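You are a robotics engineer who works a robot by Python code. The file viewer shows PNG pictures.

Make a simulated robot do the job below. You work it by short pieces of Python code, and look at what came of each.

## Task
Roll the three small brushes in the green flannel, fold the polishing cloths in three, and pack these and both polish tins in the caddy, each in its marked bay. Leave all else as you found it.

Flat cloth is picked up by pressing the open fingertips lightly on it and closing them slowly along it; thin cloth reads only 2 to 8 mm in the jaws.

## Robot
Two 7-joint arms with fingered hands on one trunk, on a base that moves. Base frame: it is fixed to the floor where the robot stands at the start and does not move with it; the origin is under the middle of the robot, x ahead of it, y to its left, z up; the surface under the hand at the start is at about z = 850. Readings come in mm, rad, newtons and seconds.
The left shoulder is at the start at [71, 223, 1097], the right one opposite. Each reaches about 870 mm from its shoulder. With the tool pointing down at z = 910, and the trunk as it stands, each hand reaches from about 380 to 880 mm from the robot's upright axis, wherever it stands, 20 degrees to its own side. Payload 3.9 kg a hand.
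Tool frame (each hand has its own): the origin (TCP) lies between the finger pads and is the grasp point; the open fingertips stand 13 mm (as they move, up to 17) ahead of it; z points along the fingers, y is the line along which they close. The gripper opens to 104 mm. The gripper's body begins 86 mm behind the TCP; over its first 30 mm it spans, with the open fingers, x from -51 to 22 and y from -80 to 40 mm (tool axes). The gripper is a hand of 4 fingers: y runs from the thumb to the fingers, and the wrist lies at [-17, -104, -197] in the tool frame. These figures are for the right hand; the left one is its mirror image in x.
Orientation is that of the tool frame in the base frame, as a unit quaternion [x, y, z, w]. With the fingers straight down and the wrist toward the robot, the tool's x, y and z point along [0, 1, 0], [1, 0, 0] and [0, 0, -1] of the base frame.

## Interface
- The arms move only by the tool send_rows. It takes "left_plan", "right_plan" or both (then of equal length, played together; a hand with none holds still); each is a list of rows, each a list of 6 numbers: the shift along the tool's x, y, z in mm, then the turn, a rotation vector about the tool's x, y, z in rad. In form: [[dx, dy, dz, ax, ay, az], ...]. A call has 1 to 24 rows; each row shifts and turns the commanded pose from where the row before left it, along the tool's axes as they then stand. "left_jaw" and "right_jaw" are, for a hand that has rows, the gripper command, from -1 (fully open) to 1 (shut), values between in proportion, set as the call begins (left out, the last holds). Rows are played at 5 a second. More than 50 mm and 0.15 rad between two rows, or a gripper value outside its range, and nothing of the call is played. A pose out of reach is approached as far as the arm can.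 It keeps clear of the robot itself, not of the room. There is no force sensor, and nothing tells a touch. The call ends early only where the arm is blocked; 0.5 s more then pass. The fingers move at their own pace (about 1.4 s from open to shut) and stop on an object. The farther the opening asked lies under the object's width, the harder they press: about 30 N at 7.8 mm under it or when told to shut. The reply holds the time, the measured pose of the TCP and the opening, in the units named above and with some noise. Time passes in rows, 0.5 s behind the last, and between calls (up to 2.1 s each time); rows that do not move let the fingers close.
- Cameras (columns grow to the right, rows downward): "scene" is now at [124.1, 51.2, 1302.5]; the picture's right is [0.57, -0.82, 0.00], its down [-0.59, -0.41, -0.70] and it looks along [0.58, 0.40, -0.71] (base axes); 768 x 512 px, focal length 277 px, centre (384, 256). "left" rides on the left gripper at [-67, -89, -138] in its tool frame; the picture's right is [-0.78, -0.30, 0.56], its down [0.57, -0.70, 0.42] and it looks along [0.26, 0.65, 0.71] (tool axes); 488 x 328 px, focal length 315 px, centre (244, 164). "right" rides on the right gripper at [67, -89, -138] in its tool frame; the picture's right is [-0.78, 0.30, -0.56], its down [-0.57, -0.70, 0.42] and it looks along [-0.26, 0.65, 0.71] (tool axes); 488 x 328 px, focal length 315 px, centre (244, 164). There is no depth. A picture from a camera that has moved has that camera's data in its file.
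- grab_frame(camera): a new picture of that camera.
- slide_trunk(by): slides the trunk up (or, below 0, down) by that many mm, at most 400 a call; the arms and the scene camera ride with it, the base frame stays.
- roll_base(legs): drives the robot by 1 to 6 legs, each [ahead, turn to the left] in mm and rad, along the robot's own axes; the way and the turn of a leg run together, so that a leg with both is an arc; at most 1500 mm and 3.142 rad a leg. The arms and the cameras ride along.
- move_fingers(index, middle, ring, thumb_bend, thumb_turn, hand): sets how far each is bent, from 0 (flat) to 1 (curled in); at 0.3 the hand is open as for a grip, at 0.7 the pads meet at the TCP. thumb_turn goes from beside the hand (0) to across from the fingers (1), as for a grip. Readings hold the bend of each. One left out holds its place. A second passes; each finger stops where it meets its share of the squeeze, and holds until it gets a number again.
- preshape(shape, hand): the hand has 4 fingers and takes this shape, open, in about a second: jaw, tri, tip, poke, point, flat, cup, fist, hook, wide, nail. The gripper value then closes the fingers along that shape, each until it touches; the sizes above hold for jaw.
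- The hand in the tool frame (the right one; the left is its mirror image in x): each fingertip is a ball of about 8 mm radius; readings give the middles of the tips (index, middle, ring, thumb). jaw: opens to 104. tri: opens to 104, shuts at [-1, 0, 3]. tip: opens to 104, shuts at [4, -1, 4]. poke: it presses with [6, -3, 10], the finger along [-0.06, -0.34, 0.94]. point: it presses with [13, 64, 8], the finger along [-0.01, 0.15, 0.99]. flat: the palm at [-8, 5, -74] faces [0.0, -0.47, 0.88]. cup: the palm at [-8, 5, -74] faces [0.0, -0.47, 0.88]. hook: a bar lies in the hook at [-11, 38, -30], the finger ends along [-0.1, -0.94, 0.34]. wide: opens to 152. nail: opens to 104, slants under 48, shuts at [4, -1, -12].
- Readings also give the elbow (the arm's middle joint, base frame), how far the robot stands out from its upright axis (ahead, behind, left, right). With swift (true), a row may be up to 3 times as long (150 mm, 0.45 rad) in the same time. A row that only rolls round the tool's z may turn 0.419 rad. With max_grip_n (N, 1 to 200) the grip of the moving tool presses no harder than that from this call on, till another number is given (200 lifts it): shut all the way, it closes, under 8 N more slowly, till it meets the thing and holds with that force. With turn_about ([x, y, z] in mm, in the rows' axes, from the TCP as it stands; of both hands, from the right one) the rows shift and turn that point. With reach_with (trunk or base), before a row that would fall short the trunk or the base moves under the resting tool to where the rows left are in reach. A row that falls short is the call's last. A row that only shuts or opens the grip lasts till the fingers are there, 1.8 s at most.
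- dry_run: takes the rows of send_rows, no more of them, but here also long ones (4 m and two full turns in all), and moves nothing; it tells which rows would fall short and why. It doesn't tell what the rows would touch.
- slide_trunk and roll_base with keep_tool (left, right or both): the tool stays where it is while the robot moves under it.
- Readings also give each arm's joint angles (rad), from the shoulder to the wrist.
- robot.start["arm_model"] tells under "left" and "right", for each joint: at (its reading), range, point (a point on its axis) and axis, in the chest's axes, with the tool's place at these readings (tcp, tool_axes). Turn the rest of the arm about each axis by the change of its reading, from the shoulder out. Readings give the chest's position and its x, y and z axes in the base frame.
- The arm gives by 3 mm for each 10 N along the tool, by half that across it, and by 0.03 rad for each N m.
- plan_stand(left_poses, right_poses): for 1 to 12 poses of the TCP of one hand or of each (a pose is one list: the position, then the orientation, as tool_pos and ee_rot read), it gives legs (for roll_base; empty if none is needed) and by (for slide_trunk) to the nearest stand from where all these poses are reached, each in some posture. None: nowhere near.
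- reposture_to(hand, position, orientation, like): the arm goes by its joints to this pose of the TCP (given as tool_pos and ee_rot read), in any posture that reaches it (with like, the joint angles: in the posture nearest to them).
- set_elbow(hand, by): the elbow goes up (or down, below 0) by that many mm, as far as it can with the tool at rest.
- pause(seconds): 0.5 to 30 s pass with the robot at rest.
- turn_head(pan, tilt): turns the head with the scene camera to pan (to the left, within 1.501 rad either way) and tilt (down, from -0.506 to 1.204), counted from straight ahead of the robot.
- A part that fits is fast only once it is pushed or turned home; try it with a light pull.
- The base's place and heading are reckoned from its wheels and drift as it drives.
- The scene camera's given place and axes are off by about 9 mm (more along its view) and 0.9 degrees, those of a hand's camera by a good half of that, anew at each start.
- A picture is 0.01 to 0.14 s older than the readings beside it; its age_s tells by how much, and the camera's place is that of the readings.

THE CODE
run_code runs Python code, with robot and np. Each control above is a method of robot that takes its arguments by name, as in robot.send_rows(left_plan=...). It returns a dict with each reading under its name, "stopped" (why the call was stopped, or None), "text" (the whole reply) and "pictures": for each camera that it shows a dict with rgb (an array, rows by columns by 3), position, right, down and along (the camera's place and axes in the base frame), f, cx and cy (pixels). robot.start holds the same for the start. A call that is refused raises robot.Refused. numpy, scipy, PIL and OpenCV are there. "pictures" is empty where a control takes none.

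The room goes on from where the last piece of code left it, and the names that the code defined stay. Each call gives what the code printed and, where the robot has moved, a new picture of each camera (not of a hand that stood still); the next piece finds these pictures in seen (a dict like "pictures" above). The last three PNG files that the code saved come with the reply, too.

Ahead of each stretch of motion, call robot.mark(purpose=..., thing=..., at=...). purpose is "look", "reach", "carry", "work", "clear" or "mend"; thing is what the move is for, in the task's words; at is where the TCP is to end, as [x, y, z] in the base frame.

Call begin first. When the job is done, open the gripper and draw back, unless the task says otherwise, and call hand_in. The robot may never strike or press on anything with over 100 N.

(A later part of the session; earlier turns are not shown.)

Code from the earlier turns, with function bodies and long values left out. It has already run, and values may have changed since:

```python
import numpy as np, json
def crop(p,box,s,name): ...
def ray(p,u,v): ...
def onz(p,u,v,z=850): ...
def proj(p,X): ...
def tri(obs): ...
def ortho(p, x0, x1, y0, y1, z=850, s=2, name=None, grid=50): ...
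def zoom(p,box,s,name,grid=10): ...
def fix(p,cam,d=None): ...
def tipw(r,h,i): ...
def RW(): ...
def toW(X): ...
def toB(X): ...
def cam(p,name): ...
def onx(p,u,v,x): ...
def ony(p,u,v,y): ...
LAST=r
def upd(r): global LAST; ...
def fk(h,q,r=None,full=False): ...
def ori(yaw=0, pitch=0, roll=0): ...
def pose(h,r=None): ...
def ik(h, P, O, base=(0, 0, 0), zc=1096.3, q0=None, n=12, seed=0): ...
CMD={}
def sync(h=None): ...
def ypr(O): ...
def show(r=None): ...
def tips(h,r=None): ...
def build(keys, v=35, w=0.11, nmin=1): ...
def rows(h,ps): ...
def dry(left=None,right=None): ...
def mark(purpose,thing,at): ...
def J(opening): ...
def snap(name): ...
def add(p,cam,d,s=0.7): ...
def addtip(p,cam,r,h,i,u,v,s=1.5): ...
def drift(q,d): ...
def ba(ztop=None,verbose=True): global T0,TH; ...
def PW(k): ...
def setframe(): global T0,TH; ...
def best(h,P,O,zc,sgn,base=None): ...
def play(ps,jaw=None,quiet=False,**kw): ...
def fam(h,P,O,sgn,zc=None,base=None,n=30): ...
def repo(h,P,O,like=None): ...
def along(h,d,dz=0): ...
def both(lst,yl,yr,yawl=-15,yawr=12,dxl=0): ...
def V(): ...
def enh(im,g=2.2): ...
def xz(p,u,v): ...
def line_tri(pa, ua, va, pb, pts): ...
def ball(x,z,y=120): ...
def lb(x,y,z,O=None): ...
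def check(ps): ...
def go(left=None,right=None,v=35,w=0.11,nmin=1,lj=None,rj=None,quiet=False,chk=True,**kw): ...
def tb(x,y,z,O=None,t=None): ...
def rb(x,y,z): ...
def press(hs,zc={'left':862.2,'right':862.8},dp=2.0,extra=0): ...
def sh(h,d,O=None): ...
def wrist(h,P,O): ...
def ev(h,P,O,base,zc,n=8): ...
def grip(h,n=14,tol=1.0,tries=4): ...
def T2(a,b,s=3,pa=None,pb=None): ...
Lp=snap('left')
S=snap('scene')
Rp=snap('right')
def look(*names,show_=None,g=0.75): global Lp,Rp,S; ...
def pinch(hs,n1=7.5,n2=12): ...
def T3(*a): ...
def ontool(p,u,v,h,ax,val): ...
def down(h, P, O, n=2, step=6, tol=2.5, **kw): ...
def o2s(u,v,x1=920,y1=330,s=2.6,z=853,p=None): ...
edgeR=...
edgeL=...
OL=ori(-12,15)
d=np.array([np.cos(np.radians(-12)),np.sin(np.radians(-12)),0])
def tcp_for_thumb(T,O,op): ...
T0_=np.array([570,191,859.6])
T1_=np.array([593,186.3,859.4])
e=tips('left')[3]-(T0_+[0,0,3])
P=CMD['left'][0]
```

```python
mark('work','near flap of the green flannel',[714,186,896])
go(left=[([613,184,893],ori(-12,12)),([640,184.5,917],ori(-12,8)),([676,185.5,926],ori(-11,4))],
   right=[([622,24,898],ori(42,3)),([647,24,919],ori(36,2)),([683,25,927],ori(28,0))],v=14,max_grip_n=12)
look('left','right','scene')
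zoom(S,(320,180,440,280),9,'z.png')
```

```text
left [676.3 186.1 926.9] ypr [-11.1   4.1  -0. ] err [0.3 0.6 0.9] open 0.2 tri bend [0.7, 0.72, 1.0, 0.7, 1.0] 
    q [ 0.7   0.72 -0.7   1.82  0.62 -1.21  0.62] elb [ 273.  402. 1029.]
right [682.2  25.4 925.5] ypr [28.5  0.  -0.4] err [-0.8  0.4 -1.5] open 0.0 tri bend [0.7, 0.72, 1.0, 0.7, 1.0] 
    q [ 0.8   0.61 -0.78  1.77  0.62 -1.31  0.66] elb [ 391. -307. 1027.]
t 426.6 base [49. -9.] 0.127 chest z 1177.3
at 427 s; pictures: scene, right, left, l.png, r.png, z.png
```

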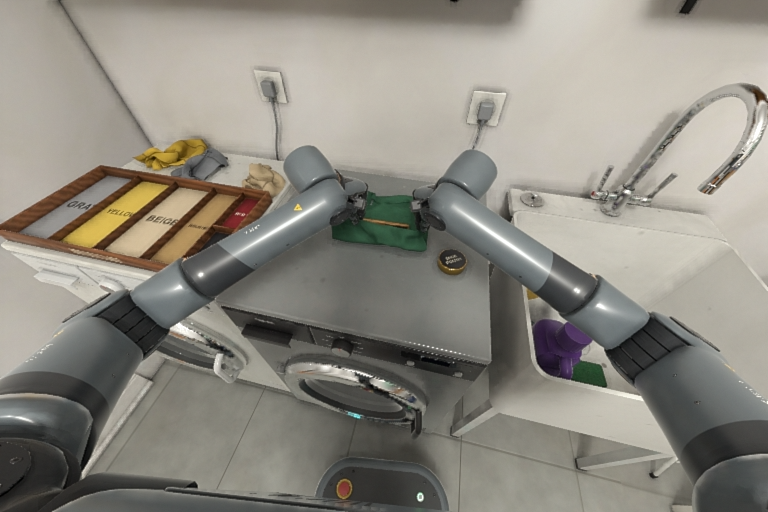

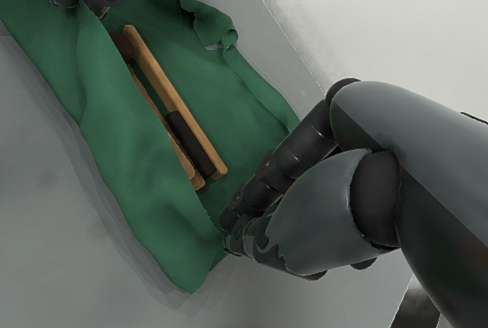

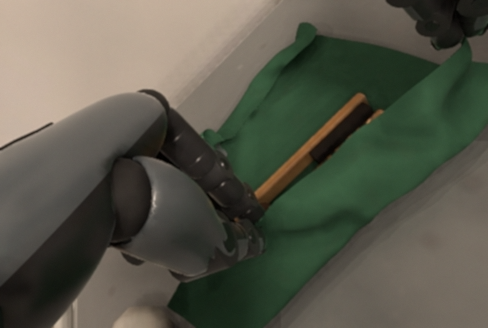

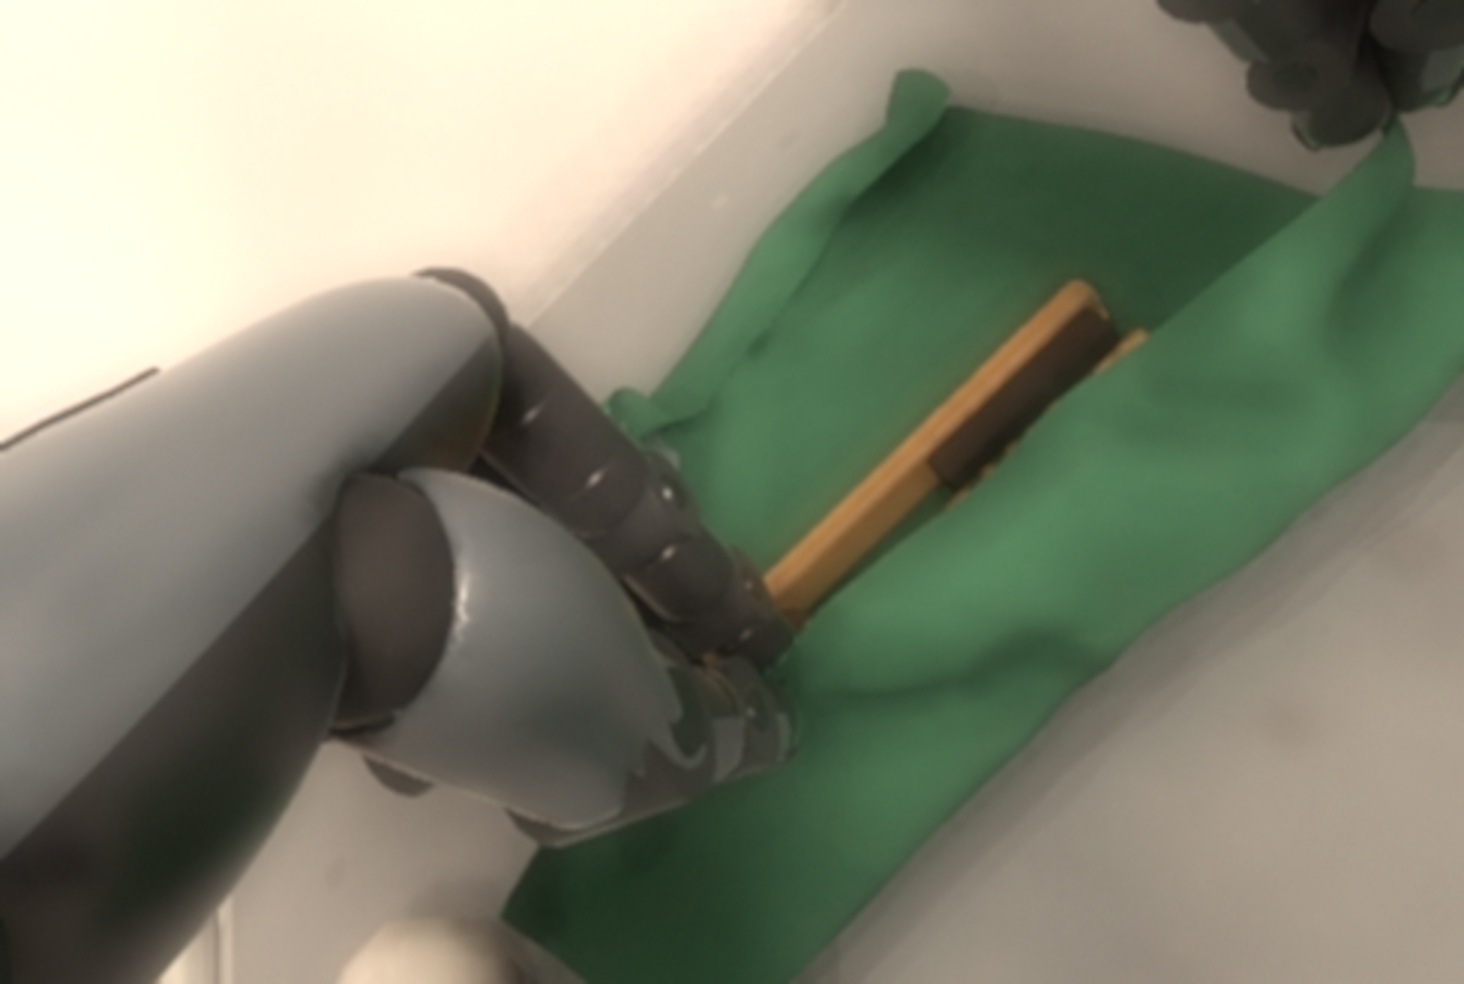

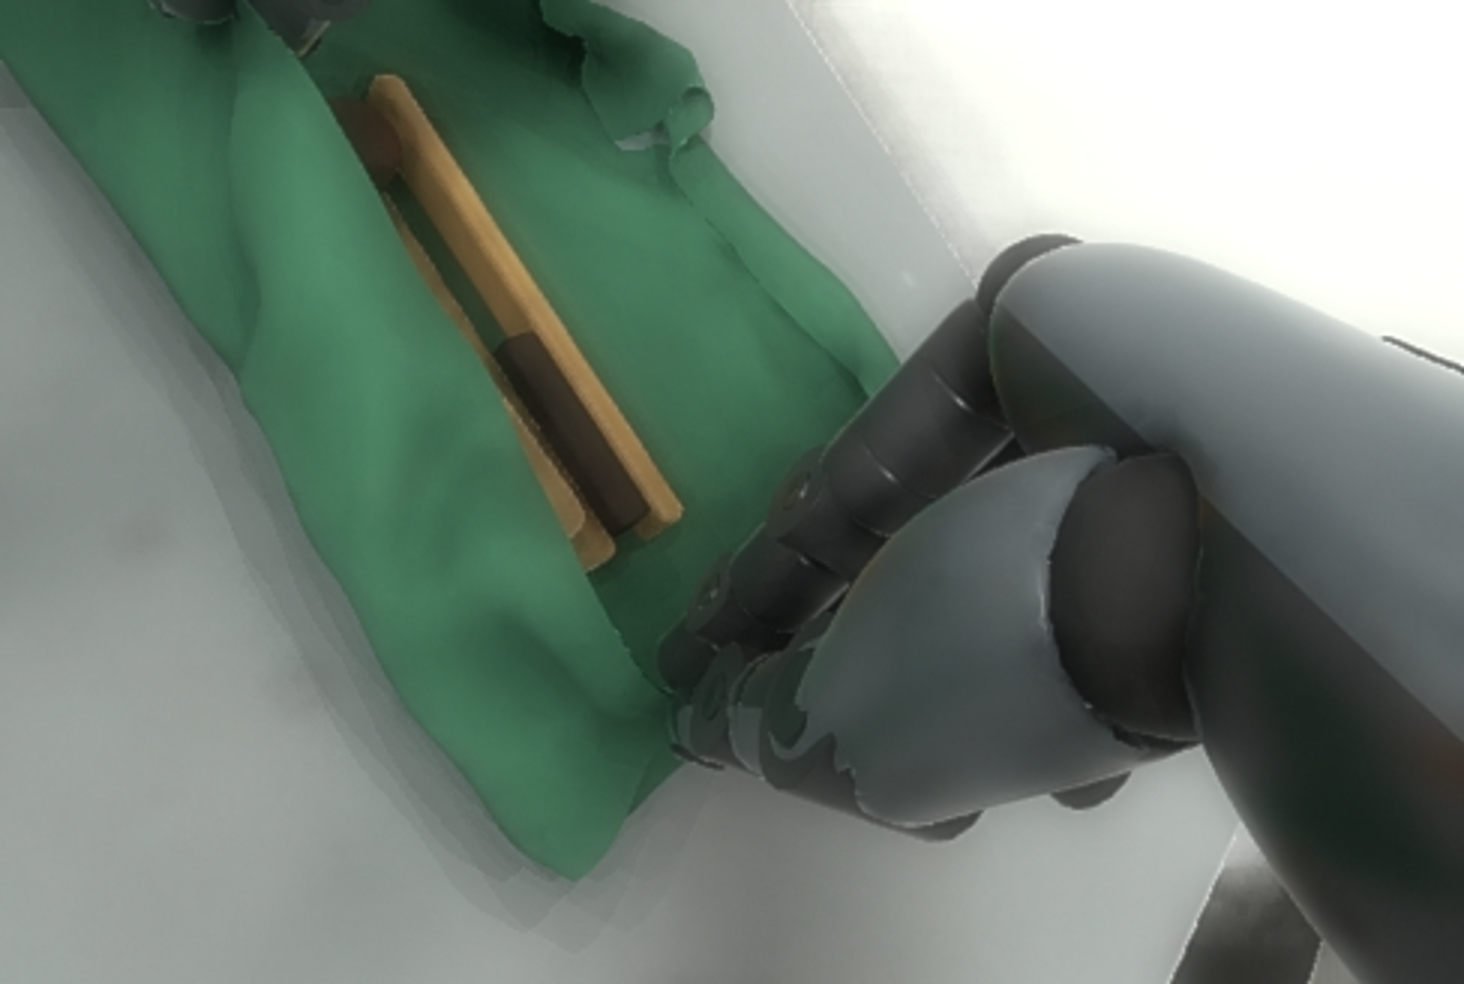

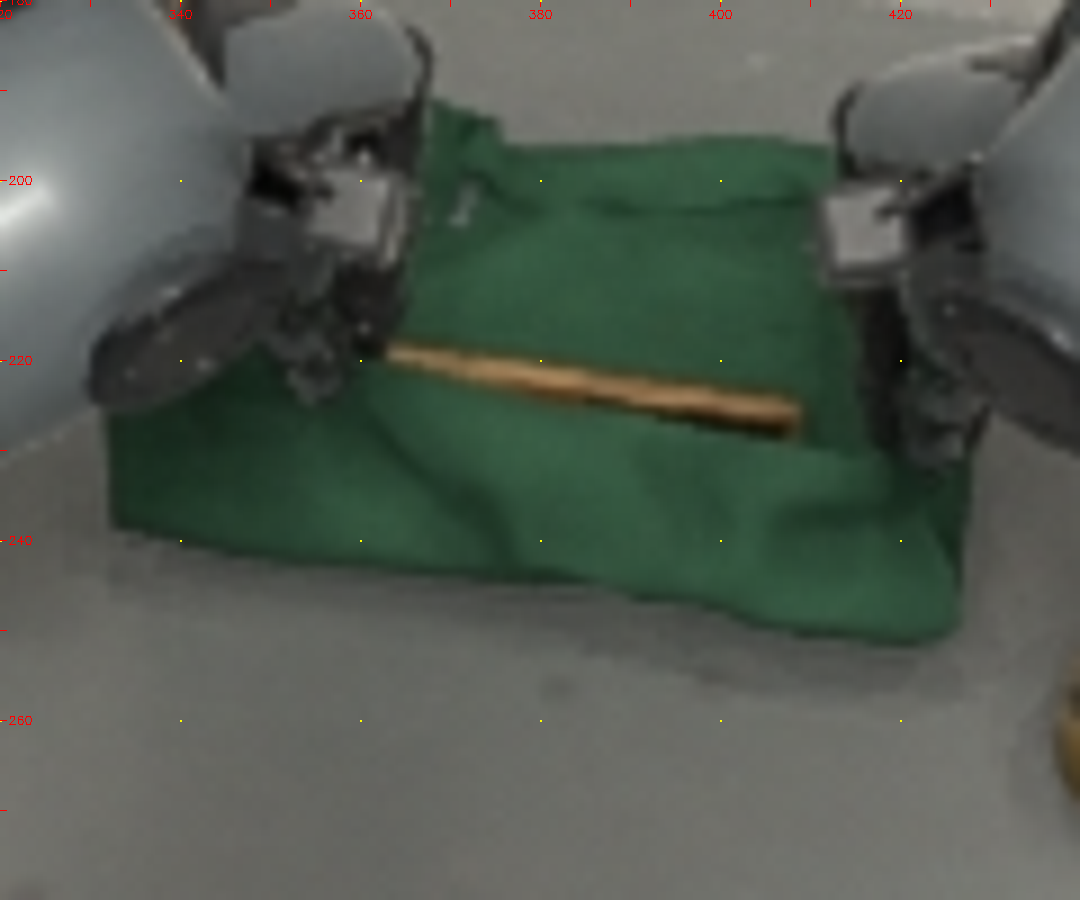

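```python
go(left=[([700,186.5,917],ori(-10,0)),([718,187,897],ori(-9,-4))],
   right=[([712,27,917],ori(22,-2)),([731,28,896],ori(18,-4))],v=12)
look('left','right','scene')
ortho(S,600,920,-30,300,z=865,s=3.4,name='o.png',grid=20)
```

```text
left [718.1 187.  895.8] ypr [-8.9 -4.1  0.1] err [ 0.1 -0.  -1.2] open 0.2 tri bend [0.7, 0.72, 1.0, 0.7, 1.0] 
    q [ 0.86  0.59 -0.76  1.49  0.72 -1.24  0.55] elb [ 318.  359. 1044.]
right [730.7  29.9 893.6] ypr [18.3 -3.9 -0.1] err [-0.3  1.9 -2.4] open 0.0 tri bend [0.7, 0.72, 1.0, 0.7, 1.0] 
    q [ 0.9   0.48 -0.82  1.46  0.59 -1.29  0.74] elb [ 411. -260. 1038.]
t 428.3 base [49. -9.] 0.127 chest z 1177.3
at 428 s; pictures: scene, right, left, l.png, r.png, o.png
```

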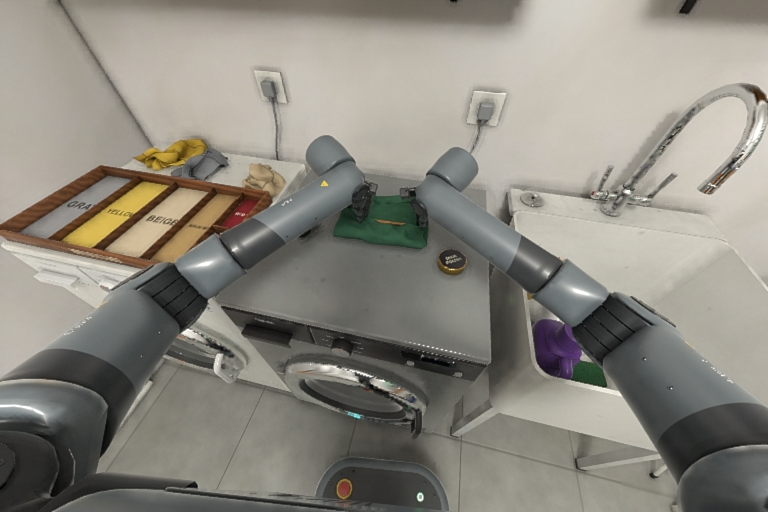

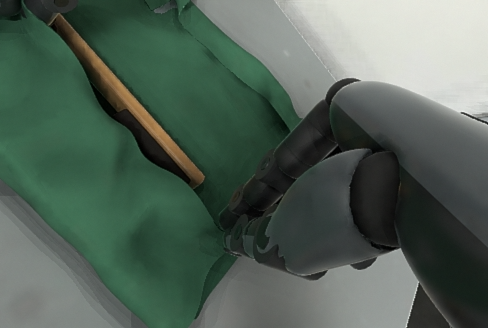

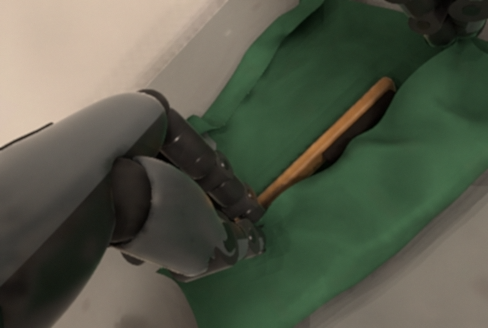

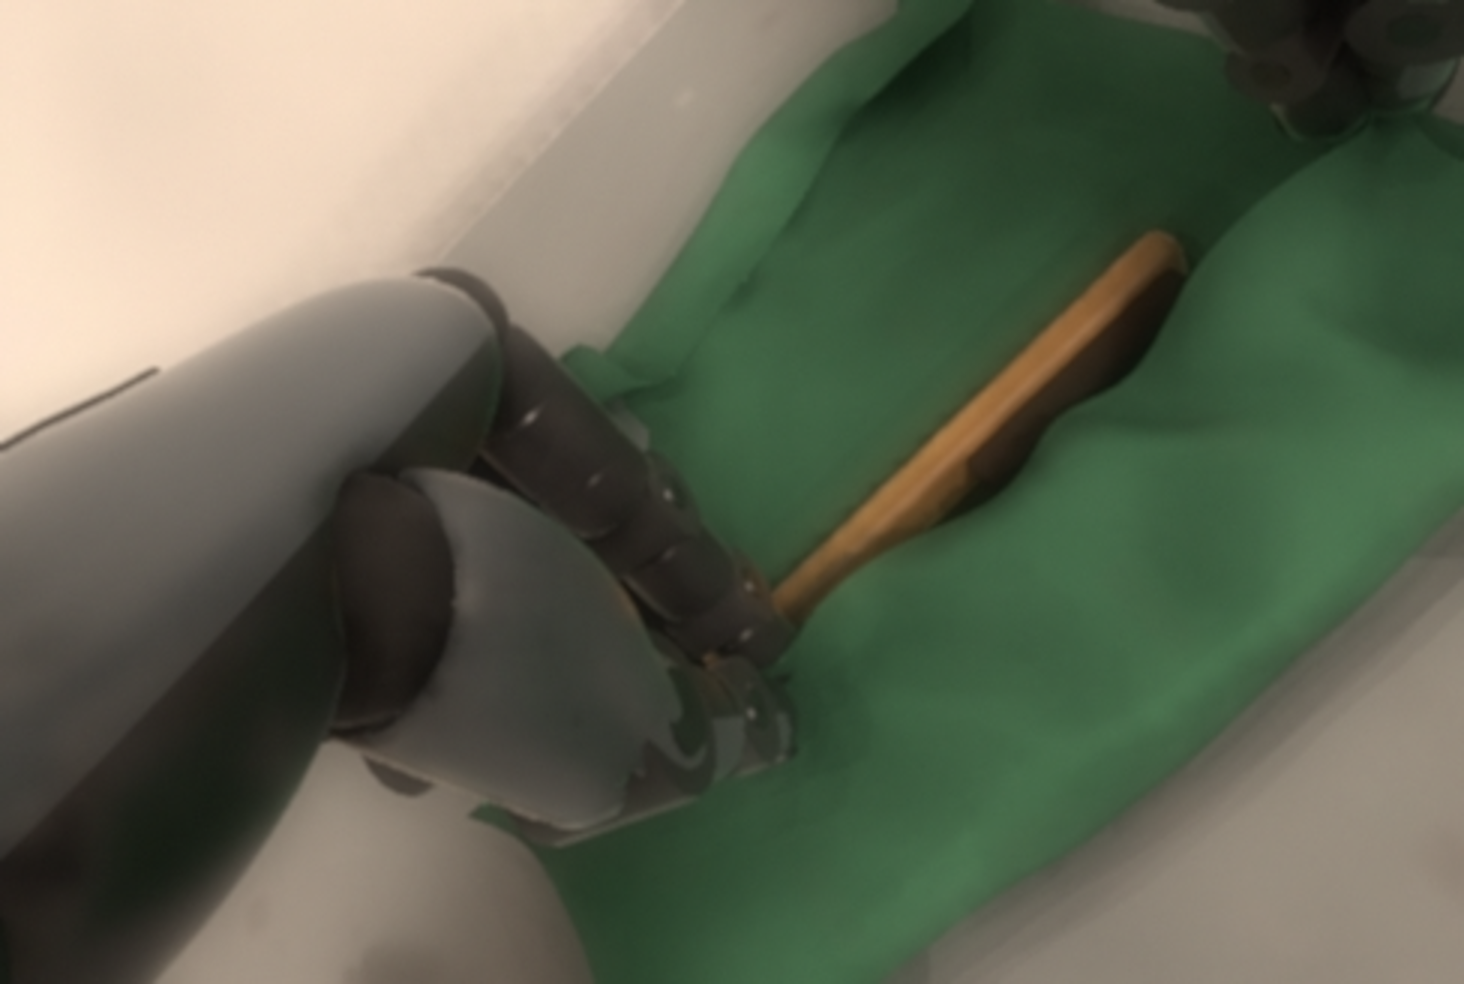

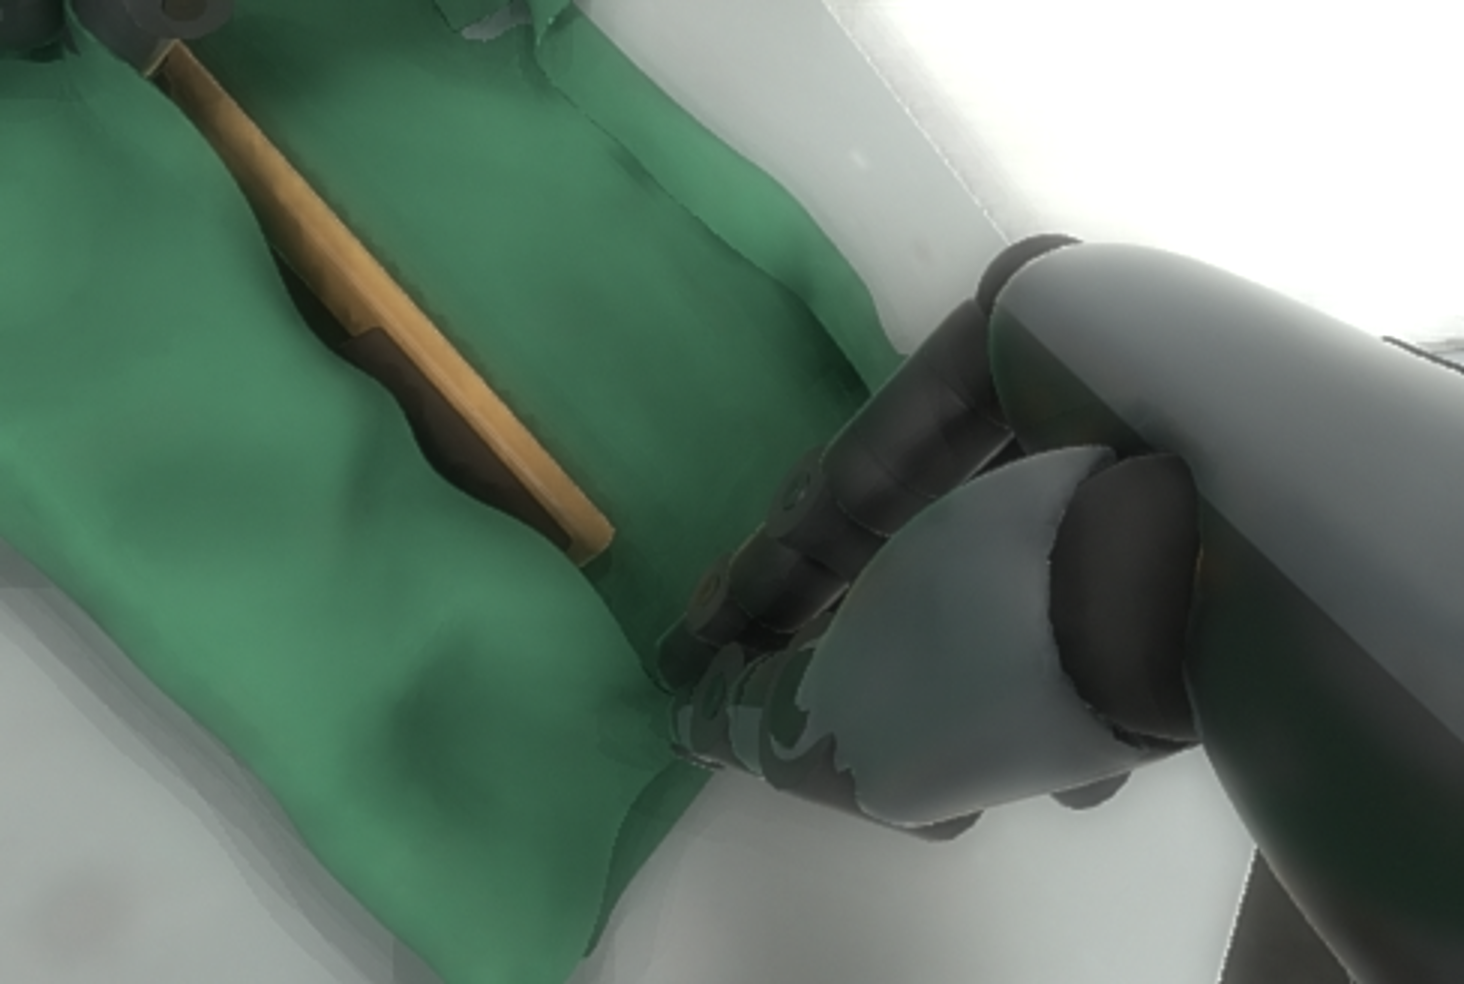

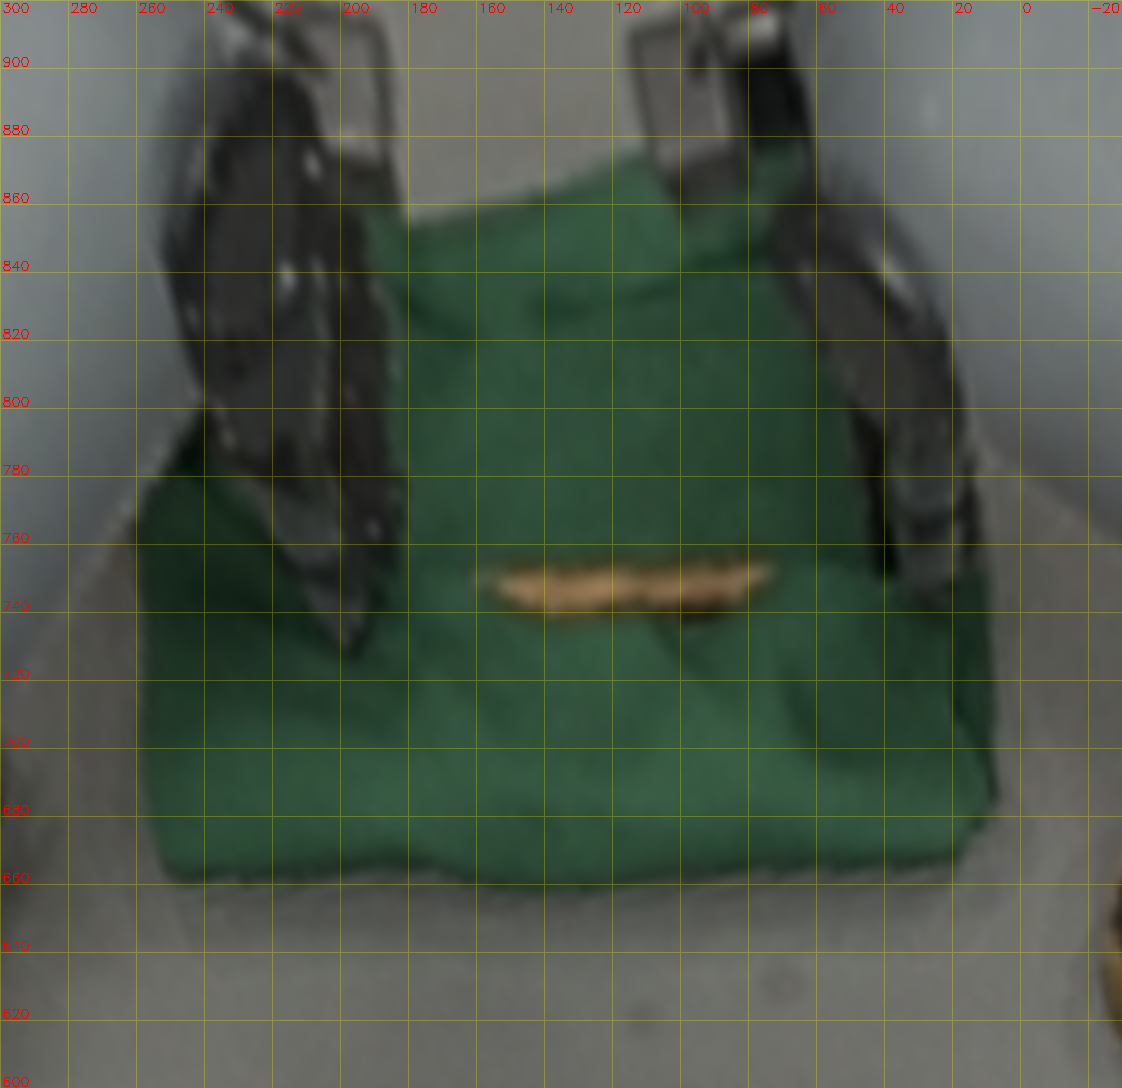

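```python
go(left=[([728,187.5,892],ori(-8,-5))],right=[([745,25,884],ori(16,-5))],v=6)
look('left','right','scene')
ortho(S,600,920,-30,300,z=865,s=3.4,name='o.png',grid=20)
```

```text
left [727.7 186.7 892.7] ypr [-7.7 -5.1 -0.2] err [-0.3 -0.8  0.7] open 0.2 tri bend [0.7, 0.72, 1.0, 0.7, 1.0] 
    q [ 0.89  0.56 -0.76  1.41  0.73 -1.23  0.54] elb [ 327.  355. 1047.]
right [745.   25.9 882.5] ypr [16.4 -4.9  0. ] err [-0.   0.9 -1.5] open 0.0 tri bend [0.7, 0.72, 1.0, 0.7, 1.0] 
    q [ 0.92  0.45 -0.83  1.37  0.6  -1.27  0.74] elb [ 412. -251. 1041.]
t 429.7 base [49. -9.] 0.127 chest z 1177.3
at 430 s; pictures: scene, right, left, l.png, r.png, o.png
```

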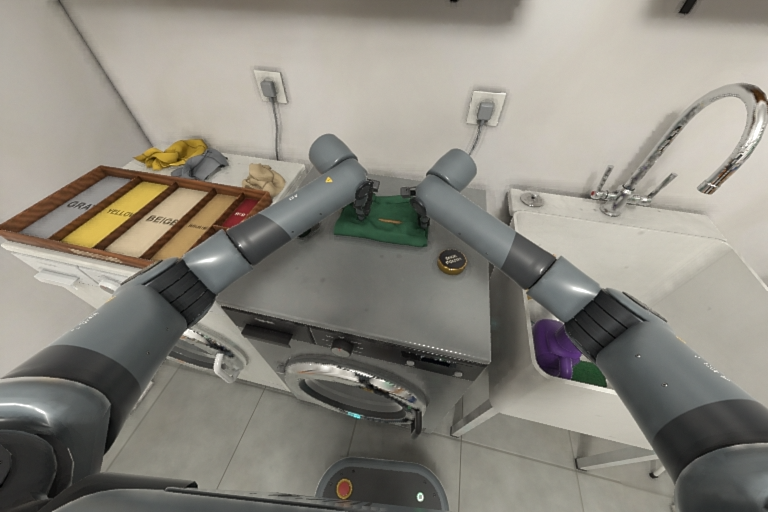

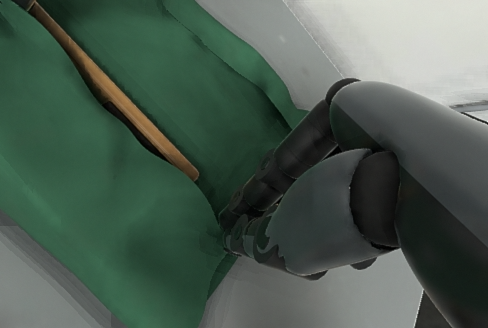

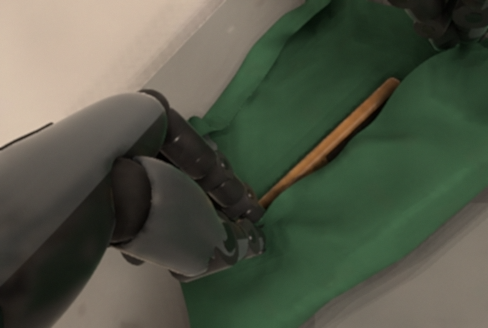

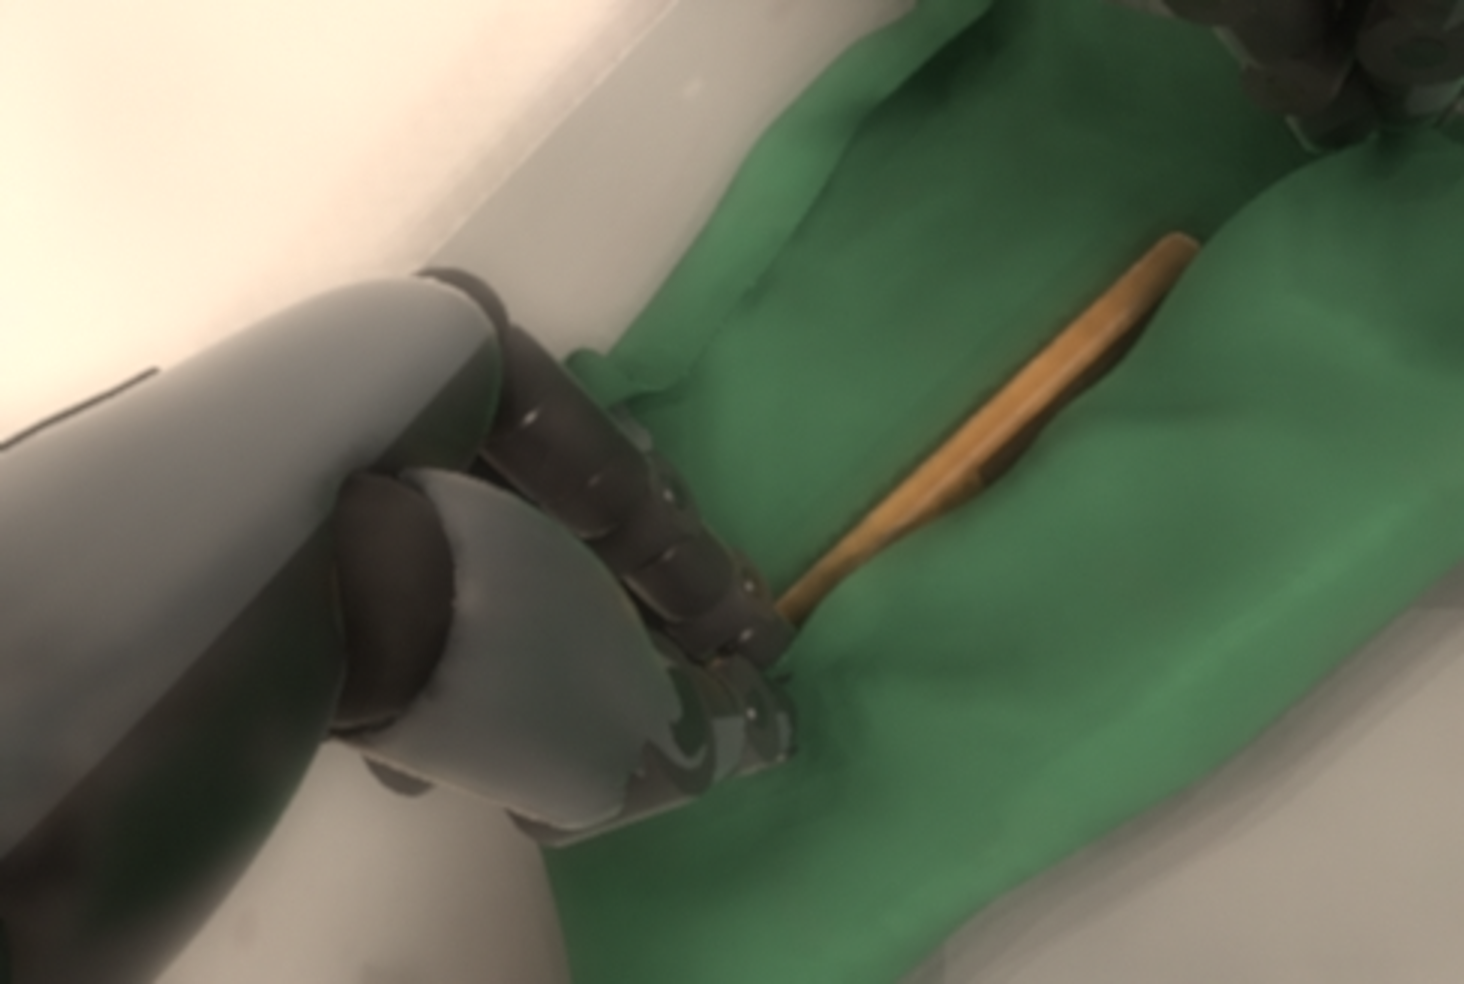

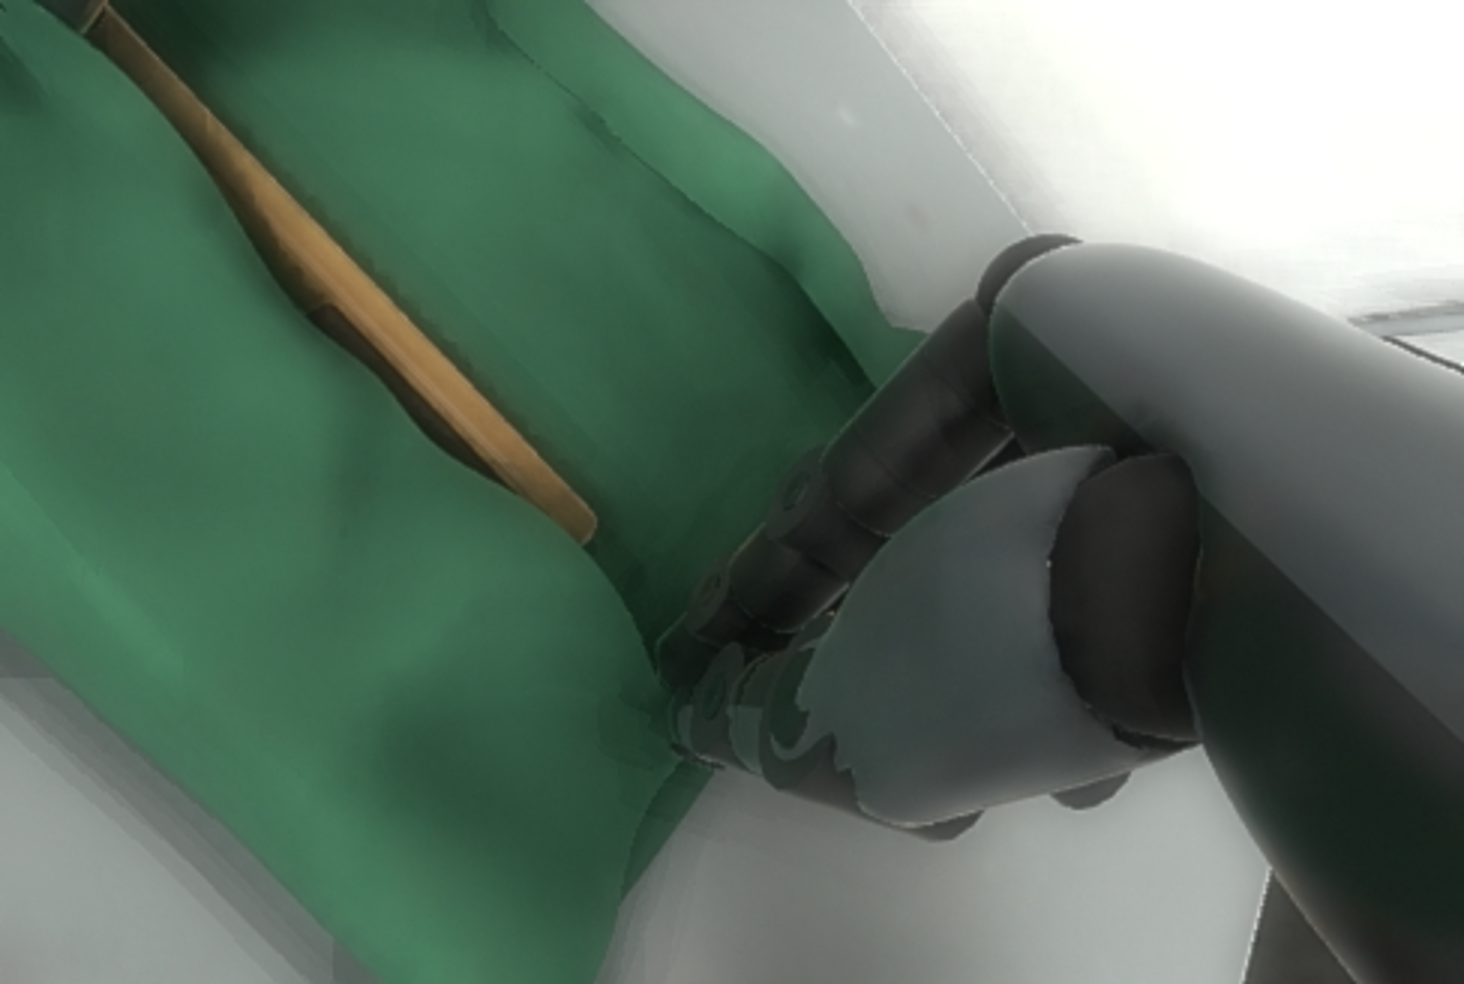

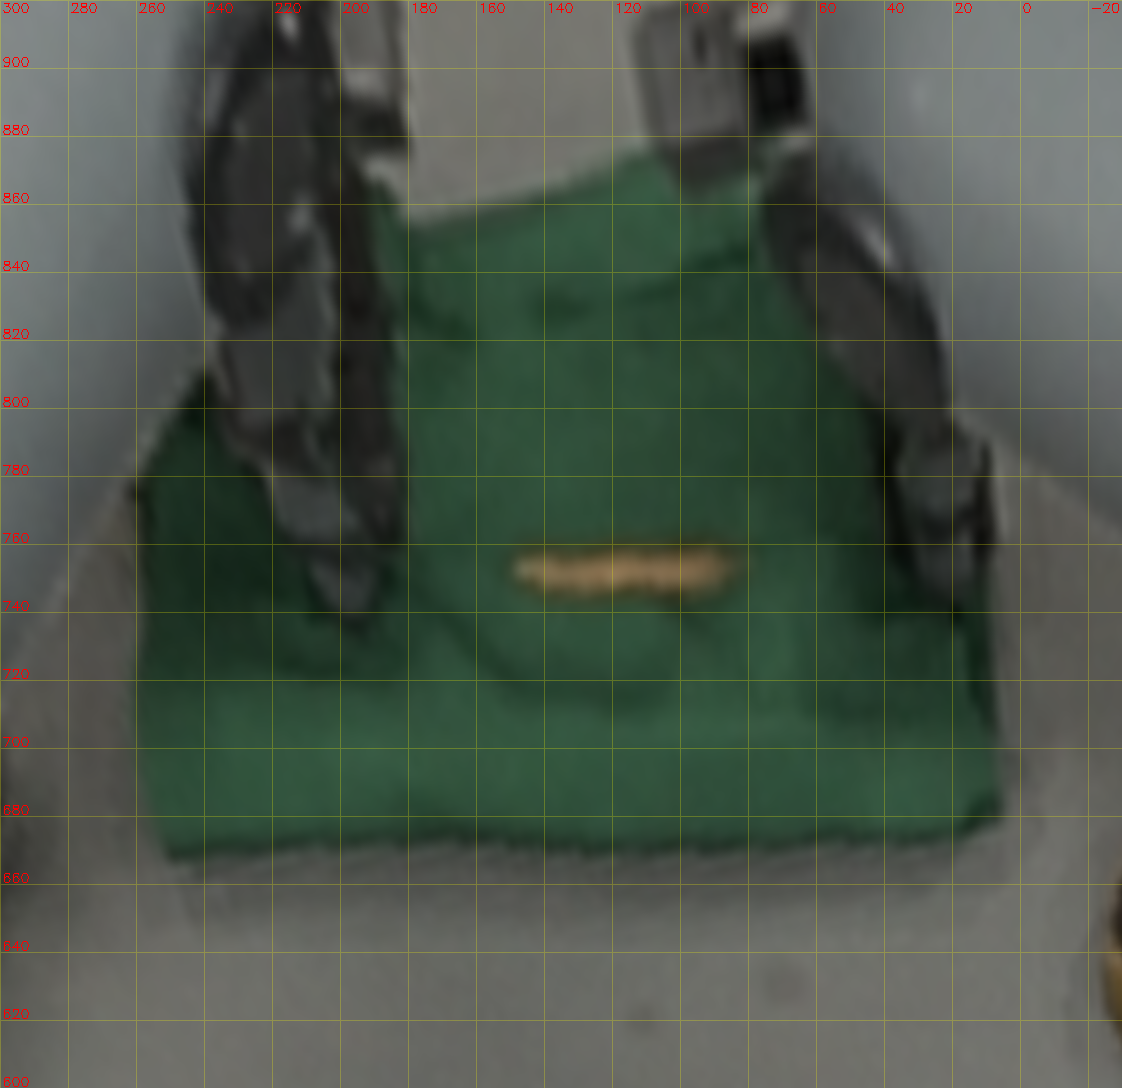

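```python
mark('clear','near flap of the green flannel',[745,186,915])
go(left=[(CMD['left'][0]+[11,-1.5,5],ori(-8,-3))],right=[(CMD['right'][0]+[11,3,5],ori(16,-3))],lj=J(36),rj=J(36),nmin=2,quiet=True)
mark('reach','far edge of the green flannel',[850,215,865])
go(left=[([752,190,925],ori(-10,2)),([812,208,935],ori(-14,12))],right=[([768,31,918],ori(17,2)),([830,42,930],ori(18,12))],lj=J(44),rj=J(44),v=25)
look('left','right','scene')
ortho(S,600,920,-30,300,z=865,s=3.4,name='o.png',grid=20)
```

```text
left [811.3 208.3 935.3] ypr [-13.7  12.    0.1] err [-0.7  0.3  0.3] open 43.6 tri bend [0.53, 0.53, 0.95, 0.53, 1.0] 
    q [ 0.96  0.54 -0.71  1.22  0.74 -0.88  0.33] elb [ 339.  344. 1062.]
right [829.9  43.2 926.6] ypr [18.1 11.7 -0.3] err [-0.1  1.2 -3.4] open 41.8 tri bend [0.53, 0.53, 0.95, 0.54, 1.0] 
    q [ 1.02  0.41 -0.84  1.16  0.47 -0.95  0.73] elb [ 428. -226. 1060.]
t 432.3 base [49. -9.] 0.127 chest z 1177.0
at 432 s; pictures: scene, right, left, l.png, r.png, o.png
```

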